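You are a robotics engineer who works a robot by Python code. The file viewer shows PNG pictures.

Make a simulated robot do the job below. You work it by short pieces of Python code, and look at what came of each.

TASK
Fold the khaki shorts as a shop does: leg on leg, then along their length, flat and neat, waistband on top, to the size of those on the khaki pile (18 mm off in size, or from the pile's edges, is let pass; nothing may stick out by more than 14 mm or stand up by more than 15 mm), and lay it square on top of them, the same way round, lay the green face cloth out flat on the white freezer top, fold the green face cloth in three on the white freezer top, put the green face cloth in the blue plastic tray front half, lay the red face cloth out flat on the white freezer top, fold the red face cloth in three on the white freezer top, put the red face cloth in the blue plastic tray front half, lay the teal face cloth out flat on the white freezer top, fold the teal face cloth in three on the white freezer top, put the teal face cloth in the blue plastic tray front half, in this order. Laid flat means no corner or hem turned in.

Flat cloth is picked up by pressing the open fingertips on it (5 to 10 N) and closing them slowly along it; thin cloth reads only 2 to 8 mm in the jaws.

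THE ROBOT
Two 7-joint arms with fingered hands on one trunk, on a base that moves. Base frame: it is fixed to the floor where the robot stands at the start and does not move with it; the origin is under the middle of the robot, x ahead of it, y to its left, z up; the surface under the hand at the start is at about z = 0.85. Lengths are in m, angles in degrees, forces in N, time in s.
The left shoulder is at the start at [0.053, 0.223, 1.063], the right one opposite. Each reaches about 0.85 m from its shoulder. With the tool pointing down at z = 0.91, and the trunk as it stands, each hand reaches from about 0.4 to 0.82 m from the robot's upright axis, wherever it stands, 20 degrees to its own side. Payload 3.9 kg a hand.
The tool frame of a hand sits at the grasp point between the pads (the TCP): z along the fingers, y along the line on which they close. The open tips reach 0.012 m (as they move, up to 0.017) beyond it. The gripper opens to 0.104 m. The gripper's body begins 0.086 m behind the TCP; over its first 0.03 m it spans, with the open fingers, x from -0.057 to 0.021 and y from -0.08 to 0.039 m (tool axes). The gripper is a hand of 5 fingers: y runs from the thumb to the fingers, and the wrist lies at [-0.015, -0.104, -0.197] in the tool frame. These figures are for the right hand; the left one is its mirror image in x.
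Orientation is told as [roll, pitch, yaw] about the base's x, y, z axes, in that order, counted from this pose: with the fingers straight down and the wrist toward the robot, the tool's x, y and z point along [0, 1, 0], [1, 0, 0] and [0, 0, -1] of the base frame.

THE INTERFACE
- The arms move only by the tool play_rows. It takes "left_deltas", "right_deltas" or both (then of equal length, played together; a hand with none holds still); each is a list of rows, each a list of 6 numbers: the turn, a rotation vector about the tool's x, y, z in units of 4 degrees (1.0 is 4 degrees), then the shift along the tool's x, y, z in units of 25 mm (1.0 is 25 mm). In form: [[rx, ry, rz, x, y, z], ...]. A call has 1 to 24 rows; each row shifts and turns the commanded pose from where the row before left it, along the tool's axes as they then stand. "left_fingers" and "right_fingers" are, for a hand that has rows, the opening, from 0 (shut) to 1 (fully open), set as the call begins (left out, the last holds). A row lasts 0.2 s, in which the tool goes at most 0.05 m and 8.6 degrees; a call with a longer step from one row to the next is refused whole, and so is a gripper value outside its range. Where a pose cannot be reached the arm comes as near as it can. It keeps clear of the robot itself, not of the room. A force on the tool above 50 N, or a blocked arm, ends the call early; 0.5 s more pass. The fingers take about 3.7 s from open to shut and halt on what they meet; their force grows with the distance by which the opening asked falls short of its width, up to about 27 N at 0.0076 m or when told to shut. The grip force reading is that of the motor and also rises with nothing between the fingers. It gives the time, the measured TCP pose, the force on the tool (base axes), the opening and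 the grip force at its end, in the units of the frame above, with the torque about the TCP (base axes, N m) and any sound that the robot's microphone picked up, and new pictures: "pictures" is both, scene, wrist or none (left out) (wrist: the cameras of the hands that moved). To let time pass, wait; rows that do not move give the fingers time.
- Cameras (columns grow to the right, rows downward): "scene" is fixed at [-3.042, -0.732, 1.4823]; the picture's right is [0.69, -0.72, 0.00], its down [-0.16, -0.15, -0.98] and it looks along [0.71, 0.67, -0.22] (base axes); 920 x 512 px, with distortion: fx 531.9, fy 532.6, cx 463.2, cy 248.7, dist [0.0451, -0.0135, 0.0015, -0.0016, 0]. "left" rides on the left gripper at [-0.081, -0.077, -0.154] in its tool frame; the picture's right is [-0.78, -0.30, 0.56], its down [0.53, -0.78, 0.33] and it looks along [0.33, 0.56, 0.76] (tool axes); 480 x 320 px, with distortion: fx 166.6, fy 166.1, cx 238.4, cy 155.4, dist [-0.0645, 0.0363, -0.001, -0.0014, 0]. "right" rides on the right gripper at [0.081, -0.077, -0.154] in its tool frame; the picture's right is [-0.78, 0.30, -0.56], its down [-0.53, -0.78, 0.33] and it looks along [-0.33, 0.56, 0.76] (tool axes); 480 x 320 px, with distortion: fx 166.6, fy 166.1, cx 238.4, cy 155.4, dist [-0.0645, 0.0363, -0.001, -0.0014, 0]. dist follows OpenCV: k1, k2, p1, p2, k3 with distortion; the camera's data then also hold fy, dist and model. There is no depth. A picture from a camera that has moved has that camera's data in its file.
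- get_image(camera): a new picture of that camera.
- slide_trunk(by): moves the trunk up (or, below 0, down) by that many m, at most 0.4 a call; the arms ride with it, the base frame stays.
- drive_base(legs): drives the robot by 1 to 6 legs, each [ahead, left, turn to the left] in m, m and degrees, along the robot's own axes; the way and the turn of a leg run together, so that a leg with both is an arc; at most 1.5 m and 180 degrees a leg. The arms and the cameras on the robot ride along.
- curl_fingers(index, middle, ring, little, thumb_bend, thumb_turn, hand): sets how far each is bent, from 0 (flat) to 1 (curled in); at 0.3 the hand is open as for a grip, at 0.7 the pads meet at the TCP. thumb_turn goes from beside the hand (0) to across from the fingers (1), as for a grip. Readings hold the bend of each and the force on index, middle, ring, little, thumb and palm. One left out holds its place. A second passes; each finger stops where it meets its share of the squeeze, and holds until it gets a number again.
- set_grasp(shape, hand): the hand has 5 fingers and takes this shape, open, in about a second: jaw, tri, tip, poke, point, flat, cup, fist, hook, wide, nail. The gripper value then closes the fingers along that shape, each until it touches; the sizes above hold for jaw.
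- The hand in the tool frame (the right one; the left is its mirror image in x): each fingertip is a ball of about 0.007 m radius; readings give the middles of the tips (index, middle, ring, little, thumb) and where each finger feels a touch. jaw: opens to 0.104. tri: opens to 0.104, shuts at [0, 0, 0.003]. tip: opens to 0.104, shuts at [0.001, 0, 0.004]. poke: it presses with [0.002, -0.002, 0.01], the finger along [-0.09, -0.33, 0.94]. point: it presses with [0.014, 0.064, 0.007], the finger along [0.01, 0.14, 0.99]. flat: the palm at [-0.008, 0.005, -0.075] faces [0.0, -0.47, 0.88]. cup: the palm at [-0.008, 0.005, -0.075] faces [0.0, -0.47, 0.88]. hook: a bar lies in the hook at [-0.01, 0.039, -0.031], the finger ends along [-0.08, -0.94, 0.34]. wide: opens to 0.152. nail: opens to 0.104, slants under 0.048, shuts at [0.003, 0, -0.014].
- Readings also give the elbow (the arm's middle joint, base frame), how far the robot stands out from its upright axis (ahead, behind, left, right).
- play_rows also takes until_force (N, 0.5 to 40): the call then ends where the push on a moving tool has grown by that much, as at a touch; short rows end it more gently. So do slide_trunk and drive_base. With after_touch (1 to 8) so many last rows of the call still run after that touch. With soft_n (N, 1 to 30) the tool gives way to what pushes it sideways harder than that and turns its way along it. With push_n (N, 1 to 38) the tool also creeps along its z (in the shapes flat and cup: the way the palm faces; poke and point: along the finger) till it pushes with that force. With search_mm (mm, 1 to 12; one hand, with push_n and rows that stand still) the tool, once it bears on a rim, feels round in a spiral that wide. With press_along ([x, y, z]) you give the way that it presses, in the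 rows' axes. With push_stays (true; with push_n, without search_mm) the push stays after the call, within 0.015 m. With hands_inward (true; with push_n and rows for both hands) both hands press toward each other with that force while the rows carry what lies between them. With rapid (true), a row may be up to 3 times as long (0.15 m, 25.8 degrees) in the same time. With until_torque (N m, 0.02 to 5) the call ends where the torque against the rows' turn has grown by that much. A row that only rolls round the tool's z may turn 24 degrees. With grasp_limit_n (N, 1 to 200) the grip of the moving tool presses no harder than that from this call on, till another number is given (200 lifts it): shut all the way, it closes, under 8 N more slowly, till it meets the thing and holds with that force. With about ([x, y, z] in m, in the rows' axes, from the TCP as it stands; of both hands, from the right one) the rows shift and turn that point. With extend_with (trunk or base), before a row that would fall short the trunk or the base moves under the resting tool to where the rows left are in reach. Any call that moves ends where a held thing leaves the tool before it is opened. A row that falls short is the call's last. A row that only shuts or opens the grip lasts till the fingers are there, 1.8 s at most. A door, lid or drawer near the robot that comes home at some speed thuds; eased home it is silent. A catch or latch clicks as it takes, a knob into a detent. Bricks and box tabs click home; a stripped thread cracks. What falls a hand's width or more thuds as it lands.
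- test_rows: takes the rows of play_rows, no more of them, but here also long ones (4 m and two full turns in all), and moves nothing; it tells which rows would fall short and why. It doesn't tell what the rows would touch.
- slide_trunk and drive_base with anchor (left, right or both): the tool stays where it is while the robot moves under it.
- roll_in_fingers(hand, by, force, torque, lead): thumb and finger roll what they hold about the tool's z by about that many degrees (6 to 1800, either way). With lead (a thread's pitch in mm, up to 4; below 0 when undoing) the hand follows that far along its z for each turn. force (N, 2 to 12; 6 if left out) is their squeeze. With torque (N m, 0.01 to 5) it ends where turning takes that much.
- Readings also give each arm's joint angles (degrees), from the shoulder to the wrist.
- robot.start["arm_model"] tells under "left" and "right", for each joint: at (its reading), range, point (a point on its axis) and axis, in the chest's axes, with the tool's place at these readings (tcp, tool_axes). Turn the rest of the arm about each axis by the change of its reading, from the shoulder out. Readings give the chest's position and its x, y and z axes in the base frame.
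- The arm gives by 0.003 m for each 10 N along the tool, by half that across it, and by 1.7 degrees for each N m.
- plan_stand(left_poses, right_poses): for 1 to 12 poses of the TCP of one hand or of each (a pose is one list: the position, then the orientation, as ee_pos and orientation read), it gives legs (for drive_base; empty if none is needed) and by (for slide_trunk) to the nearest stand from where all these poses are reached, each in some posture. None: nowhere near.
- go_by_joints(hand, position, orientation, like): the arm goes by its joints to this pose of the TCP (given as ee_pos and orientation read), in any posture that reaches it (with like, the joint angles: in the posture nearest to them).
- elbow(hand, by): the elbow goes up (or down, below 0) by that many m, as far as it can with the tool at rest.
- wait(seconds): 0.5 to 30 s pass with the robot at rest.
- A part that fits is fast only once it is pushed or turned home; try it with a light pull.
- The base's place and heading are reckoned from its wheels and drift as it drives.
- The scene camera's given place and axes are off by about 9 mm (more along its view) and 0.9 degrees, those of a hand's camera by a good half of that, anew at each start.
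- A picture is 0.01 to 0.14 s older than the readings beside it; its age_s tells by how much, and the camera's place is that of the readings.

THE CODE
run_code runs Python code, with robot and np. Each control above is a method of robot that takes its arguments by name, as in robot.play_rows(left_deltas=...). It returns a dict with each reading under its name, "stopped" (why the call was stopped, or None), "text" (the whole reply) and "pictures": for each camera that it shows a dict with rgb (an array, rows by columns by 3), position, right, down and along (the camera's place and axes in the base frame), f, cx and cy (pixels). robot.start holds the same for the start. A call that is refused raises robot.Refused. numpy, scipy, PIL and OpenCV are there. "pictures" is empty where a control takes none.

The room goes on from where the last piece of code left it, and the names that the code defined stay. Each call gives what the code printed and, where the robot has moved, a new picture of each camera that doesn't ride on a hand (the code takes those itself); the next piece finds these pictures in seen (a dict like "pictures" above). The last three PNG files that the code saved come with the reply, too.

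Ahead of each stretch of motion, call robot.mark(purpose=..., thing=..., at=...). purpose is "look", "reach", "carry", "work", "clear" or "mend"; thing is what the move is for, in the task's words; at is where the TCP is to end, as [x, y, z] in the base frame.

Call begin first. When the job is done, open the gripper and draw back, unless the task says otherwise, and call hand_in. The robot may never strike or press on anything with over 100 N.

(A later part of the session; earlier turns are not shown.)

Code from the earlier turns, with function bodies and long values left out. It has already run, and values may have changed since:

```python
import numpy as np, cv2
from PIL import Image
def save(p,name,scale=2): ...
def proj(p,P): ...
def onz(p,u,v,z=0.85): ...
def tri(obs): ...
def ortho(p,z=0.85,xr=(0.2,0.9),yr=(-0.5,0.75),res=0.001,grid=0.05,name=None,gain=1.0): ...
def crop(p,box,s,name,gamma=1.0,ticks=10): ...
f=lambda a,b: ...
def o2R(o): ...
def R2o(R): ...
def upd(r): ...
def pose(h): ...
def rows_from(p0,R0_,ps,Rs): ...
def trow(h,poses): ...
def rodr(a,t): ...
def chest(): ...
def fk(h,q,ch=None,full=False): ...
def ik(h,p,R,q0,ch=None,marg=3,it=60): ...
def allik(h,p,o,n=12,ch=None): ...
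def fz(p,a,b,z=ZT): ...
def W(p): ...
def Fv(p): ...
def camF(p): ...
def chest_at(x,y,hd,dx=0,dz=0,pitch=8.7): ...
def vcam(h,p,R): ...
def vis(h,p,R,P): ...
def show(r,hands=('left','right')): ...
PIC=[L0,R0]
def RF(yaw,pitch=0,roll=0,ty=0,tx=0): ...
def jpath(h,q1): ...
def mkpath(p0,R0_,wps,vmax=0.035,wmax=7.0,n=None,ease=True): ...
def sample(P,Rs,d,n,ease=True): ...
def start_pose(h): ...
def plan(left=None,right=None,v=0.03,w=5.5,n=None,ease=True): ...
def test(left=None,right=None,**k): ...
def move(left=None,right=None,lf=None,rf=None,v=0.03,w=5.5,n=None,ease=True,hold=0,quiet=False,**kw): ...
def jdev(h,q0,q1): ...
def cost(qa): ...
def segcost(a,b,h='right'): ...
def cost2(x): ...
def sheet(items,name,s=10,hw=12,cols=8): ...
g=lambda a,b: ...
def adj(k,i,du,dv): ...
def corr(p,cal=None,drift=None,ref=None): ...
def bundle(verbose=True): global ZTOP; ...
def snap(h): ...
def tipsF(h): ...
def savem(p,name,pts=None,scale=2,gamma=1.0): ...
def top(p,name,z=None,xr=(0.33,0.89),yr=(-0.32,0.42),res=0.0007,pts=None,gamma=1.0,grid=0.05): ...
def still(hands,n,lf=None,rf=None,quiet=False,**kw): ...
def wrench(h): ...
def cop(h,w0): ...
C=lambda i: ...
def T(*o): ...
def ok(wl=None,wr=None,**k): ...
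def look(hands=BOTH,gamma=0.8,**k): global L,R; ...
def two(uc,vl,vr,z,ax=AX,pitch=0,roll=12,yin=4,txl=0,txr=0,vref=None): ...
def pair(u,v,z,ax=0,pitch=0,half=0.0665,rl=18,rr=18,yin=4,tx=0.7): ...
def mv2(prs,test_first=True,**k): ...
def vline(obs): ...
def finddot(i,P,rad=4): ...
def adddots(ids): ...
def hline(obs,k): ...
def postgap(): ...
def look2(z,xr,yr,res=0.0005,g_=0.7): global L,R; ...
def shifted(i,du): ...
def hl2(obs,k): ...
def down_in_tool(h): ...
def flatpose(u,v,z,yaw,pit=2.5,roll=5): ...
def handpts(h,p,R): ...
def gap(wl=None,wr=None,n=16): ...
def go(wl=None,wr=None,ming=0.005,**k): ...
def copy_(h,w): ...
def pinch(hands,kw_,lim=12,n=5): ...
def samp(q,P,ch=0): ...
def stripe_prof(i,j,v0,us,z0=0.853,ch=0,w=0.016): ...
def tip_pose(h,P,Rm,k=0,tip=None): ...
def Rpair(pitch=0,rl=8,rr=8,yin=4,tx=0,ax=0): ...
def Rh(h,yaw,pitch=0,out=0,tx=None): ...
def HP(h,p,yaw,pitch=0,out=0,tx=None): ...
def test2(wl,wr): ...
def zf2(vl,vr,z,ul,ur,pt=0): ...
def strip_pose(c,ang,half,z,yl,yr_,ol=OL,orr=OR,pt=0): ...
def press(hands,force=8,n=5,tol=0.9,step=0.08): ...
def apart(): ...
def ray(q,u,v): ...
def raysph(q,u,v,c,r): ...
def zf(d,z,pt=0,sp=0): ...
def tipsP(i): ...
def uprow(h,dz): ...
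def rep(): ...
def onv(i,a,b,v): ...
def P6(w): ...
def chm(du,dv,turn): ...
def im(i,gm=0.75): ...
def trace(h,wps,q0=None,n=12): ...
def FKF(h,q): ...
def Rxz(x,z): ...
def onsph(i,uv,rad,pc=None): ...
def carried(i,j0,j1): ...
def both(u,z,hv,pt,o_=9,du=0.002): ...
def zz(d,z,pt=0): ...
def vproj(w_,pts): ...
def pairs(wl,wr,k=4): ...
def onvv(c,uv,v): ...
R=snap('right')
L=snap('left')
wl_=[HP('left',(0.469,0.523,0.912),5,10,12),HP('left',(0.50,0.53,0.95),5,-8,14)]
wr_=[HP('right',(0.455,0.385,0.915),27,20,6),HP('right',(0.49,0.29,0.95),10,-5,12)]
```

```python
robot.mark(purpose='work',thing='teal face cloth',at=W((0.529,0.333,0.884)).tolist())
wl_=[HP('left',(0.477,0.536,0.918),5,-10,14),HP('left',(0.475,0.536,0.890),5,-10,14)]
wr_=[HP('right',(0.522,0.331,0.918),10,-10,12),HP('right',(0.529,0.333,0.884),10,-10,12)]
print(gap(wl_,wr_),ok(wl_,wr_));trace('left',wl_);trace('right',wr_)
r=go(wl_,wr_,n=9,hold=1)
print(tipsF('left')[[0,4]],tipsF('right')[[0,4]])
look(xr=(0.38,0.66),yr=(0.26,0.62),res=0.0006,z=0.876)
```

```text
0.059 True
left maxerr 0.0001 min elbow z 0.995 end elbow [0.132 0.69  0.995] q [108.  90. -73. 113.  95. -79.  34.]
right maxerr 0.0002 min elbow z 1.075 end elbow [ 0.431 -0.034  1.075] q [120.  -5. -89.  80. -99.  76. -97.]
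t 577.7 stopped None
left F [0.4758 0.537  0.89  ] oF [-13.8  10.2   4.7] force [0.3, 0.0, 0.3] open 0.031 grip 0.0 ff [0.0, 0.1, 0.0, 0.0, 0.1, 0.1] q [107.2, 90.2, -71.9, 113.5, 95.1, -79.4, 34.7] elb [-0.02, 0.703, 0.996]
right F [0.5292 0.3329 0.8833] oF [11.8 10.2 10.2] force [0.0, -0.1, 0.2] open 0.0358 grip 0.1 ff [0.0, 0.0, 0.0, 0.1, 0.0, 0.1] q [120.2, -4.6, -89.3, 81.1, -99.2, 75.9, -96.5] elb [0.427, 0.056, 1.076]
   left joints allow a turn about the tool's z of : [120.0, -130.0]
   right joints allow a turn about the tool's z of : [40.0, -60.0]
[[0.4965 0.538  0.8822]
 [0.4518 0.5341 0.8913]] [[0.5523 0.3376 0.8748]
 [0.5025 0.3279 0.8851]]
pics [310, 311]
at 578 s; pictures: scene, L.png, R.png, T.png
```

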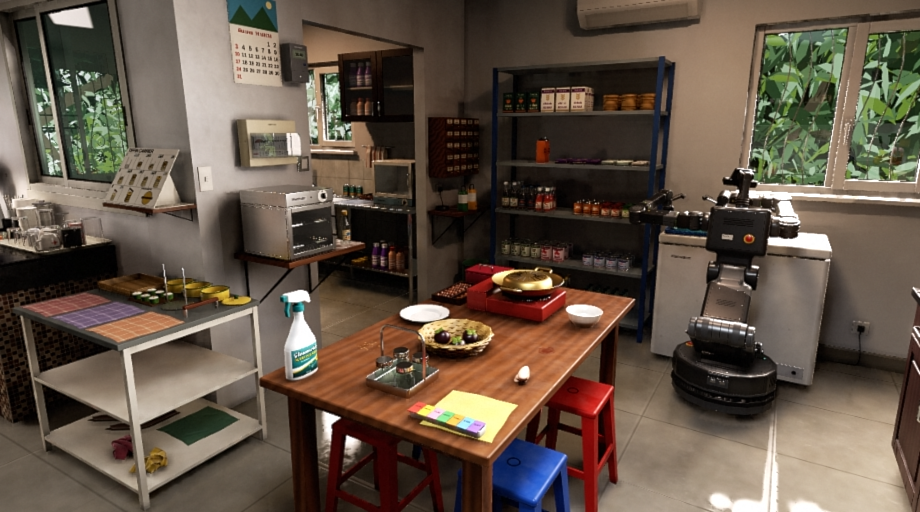

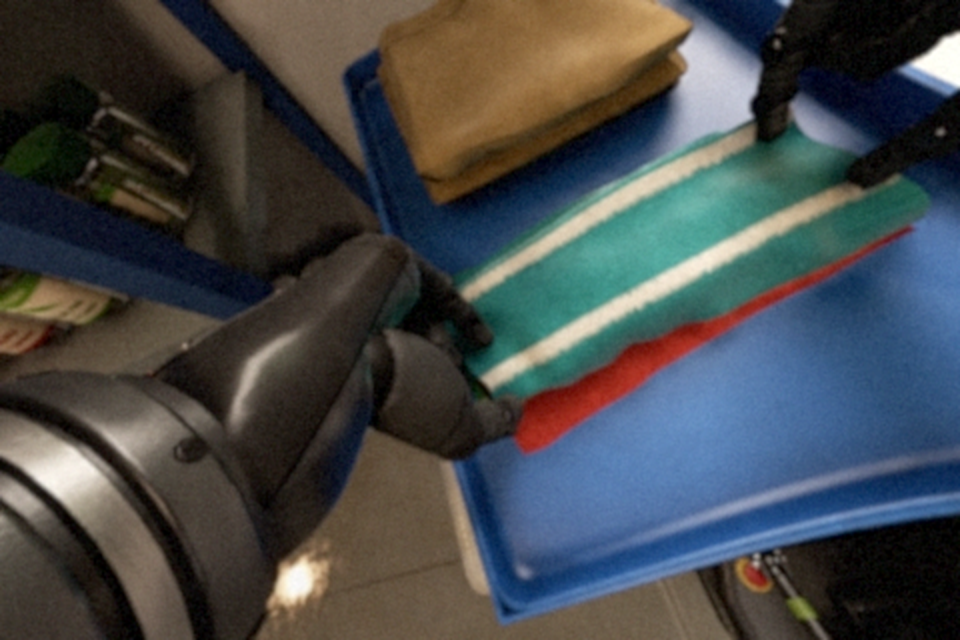

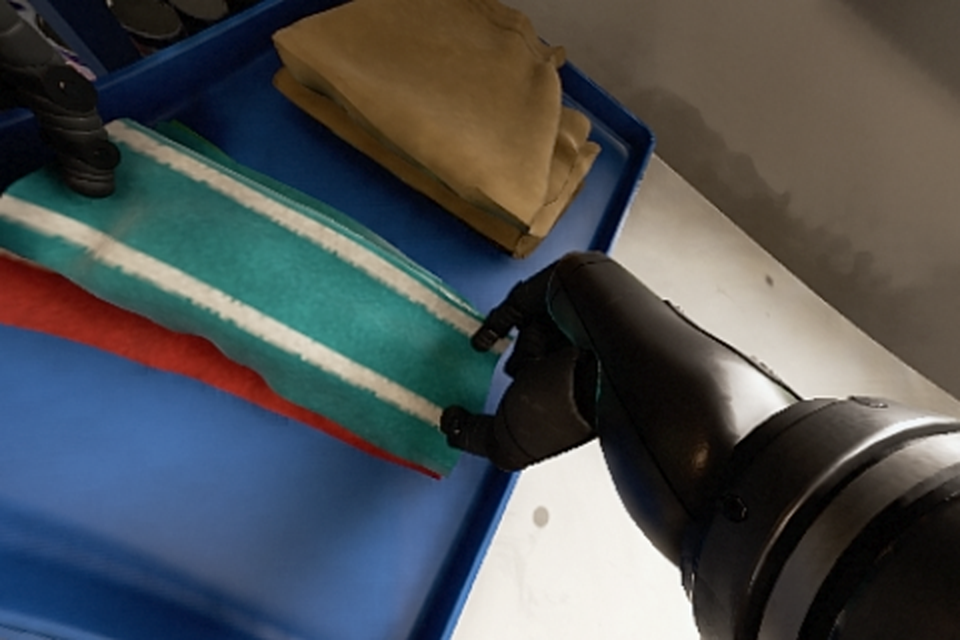

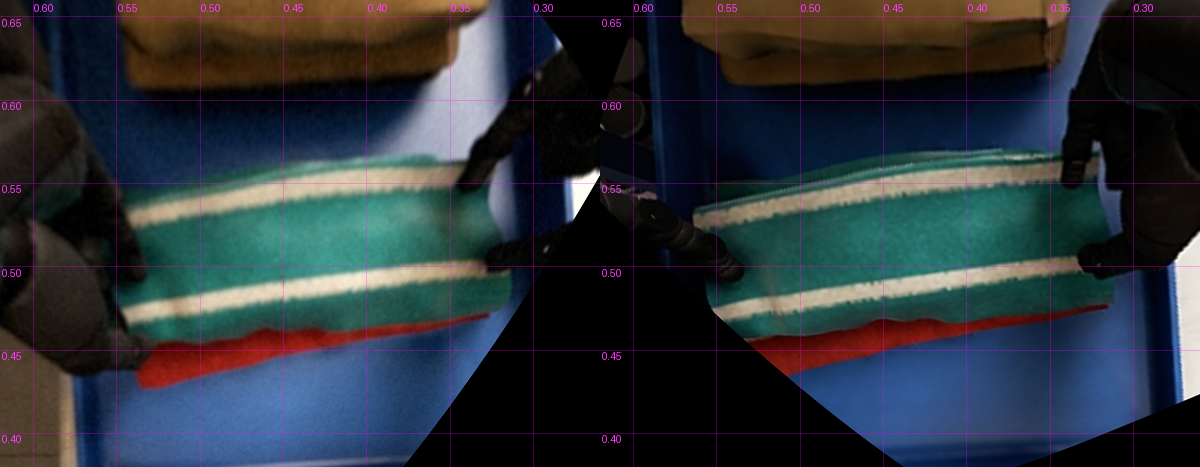

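```python
robot.mark(purpose='clear',thing='teal face cloth',at=W((0.49,0.50,1.0)).tolist())
wl_=[HP('left',(0.475,0.536,0.925),5,-10,14)];wr_=[HP('right',(0.528,0.330,0.92),10,-10,12)]
r=go(wl_,wr_,n=3,ease=False,quiet=True)
wl_=[HP('left',(0.478,0.53,0.96),5,-8,14),HP('left',(0.49,0.51,1.0),5,-5,14)];wr_=[HP('right',(0.52,0.305,0.96),10,-8,12),HP('right',(0.50,0.25,1.0),8,-5,12)]
r=go(wl_,wr_,lf=1.0,rf=1.0,n=9,hold=4)
look(xr=(0.36,0.86),yr=(0.24,0.62),res=0.0006,z=0.874)
```

```text
t 581.5 stopped None
left F [0.49   0.5101 1.    ] oF [-14.    5.4   4.9] force [0.1, -0.1, 0.0] open 0.0976 grip 0.1 ff [0.1, 0.0, 0.0, 0.0, 0.0, 0.0] q [118.2, 79.6, -63.6, 107.8, 96.3, -93.7, 40.6] elb [0.036, 0.706, 1.015]
right F [0.4996 0.2497 0.9995] oF [12.1  5.4  8.2] force [0.0, 0.1, -0.3] open 0.1021 grip 0.1 ff [0.1, 0.1, 0.0, 0.0, 0.1, 0.0] q [134.3, 9.8, -83.9, 95.4, -89.7, 82.1, -94.2] elb [0.416, -0.03, 1.151]
   left_mean force : [0.28, 0.03, 0.09]
   right_mean force : [-0.01, 0.08, -0.14]
   left joints allow a turn about the tool's z of : [110.0, -110.0]
   right joints allow a turn about the tool's z of : [70.0, -60.0]
pics [312, 313]
at 582 s; pictures: scene, L.png, R.png, T.png
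```

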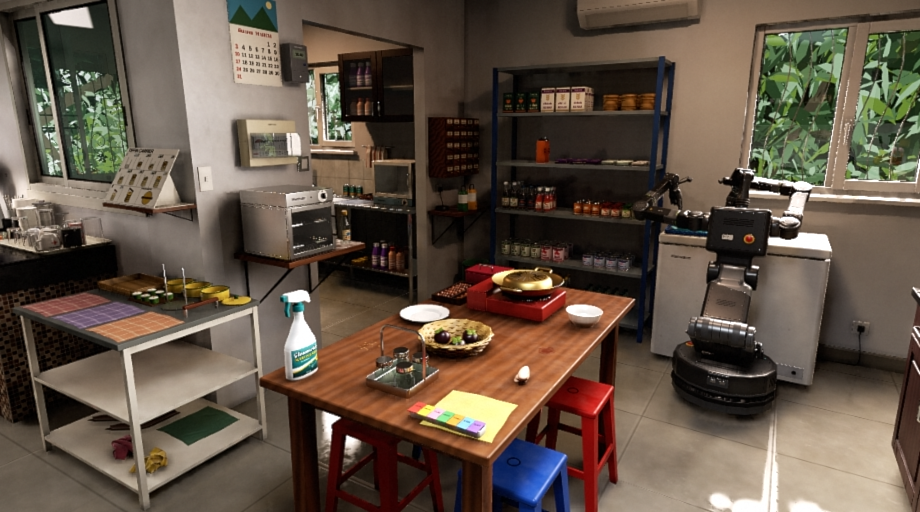

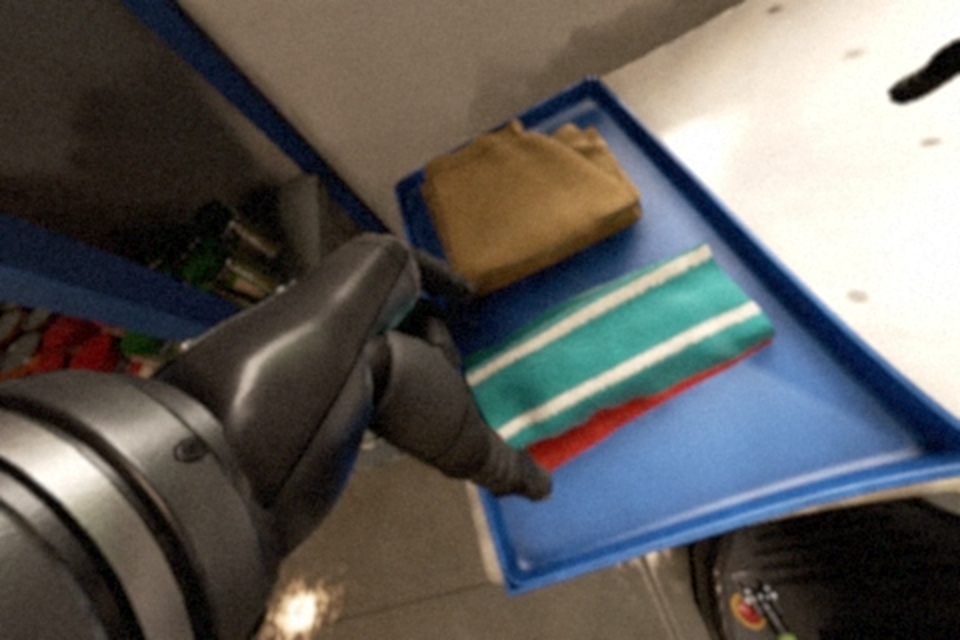

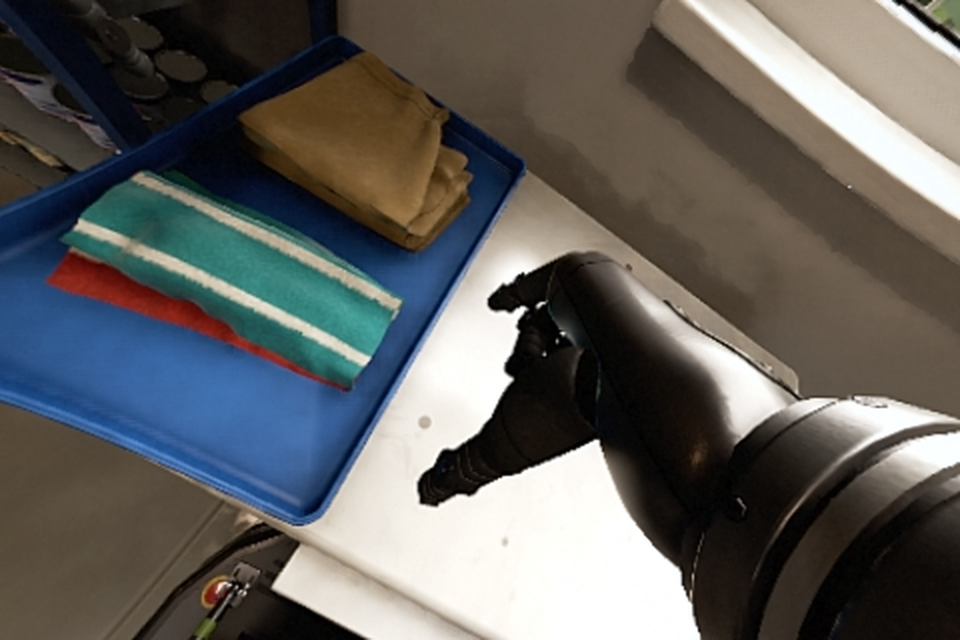

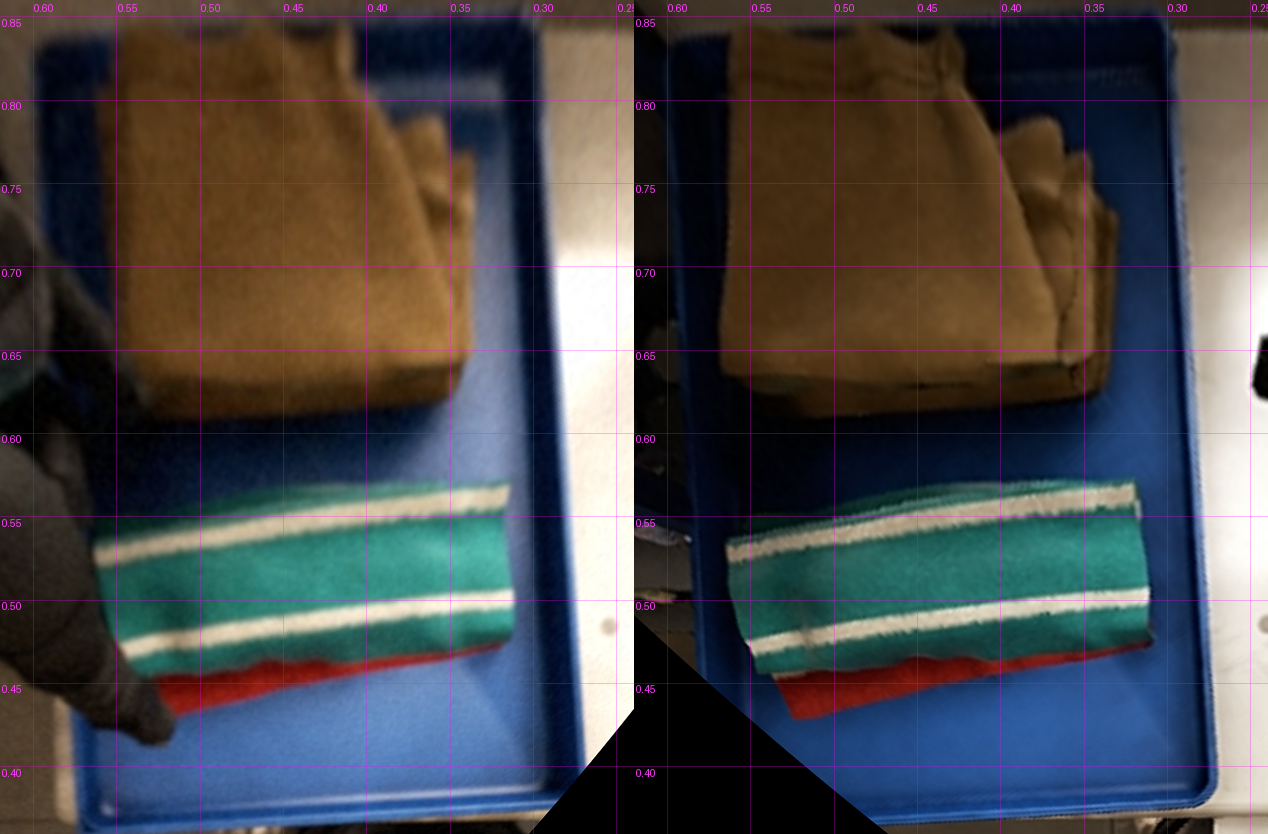

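```python
crop(R,(110,15,250,135),7,'c1.png',0.6)
crop(PIC[308],(195,20,350,145),6,'c2.png',0.65)
crop(PIC[309],(135,5,275,130),7,'c3.png',0.6)
```

```text
at 582 s; pictures: c1.png, c2.png, c3.png
```

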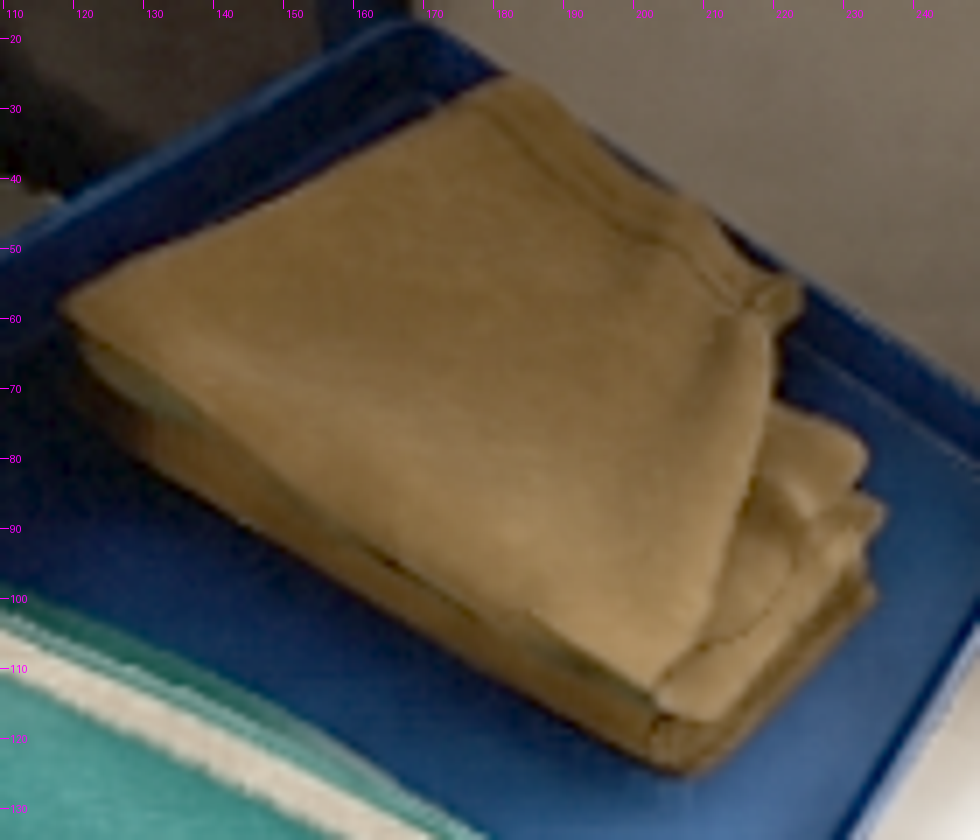

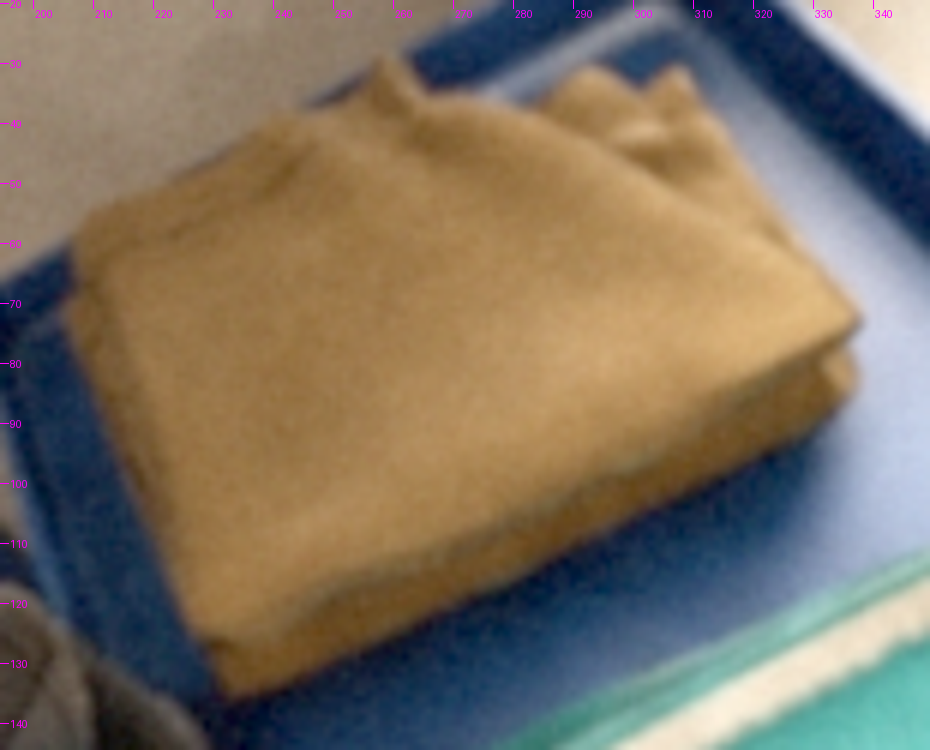

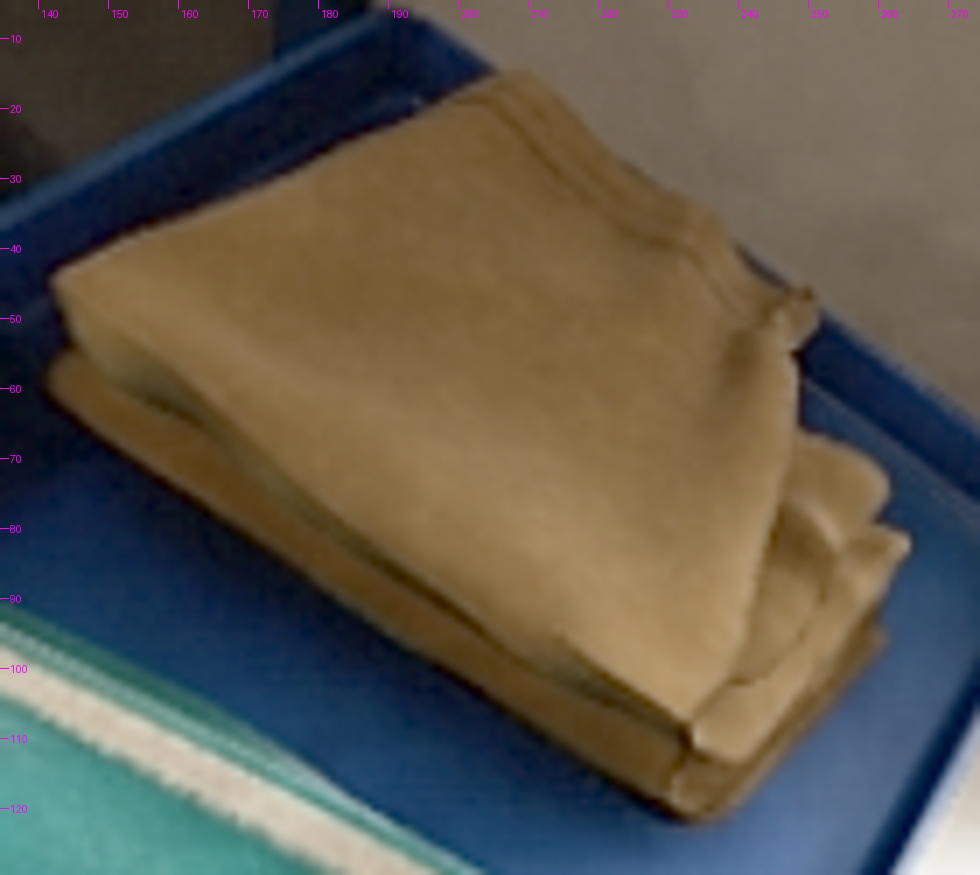

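```python
for nm_,a_,b_ in [('waist right bump',(259,29),(250,46)),('waist mid',(242,38),(236,34)),('waist left',(209,55),(208,15)),('near right top',(338,73),(233,108)),('near left top',(227,126),(142,44)),('pile near left',(231,135),(141,58)),('pile near right',(336,85),(234,122)),('hem tip',(308,31),(264,82)),('hem tip2',(293,31),(259,71))]:
    print(nm_,end=' ');T((308,*a_),(309,*b_))
print('teal far right',end=' ');T((312,*g(708,251)),(313,*g(399,303)))
print('teal stripe left',end=' ');T((312,*g(501,433)),(313,*g(78,226)))
```

```text
waist right bump [0.8027 0.4199 0.9036] [(-0.0, -0.1), (-0.1, 0.1)]
waist mid [0.7967 0.4582 0.9081] [(-0.2, -0.5), (-0.3, 0.4)]
waist left [0.8015 0.5348 0.9027] [(0.3, 0.8), (0.4, -0.8)]
near right top [0.6193 0.3566 0.9078] [(-0.1, -0.7), (-0.4, 0.4)]
near left top [0.615  0.541  0.9034] [(-0.3, -1.1), (-0.7, 0.9)]
pile near left [0.6118 0.5446 0.8764] [(-0.1, -0.4), (-0.3, 0.3)]
pile near right [0.6316 0.3436 0.8627] [(-0.1, -0.4), (-0.2, 0.2)]
hem tip [0.7437 0.3445 0.8949] [(-0.0, -0.1), (-0.1, 0.1)]
hem tip2 [0.757  0.3676 0.8991] [(-0.0, -0.2), (-0.1, 0.1)]
teal far right [0.5615 0.3201 0.8801] [(-0.6, -1.2), (-0.7, 1.0)]
teal stripe left [0.4699 0.5434 0.8801] [(0.1, 0.1), (0.2, -0.1)]
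at 582 s; pictures: none, as the robot has not moved
```

Request:
hand_in()

```text
Handed in.
```

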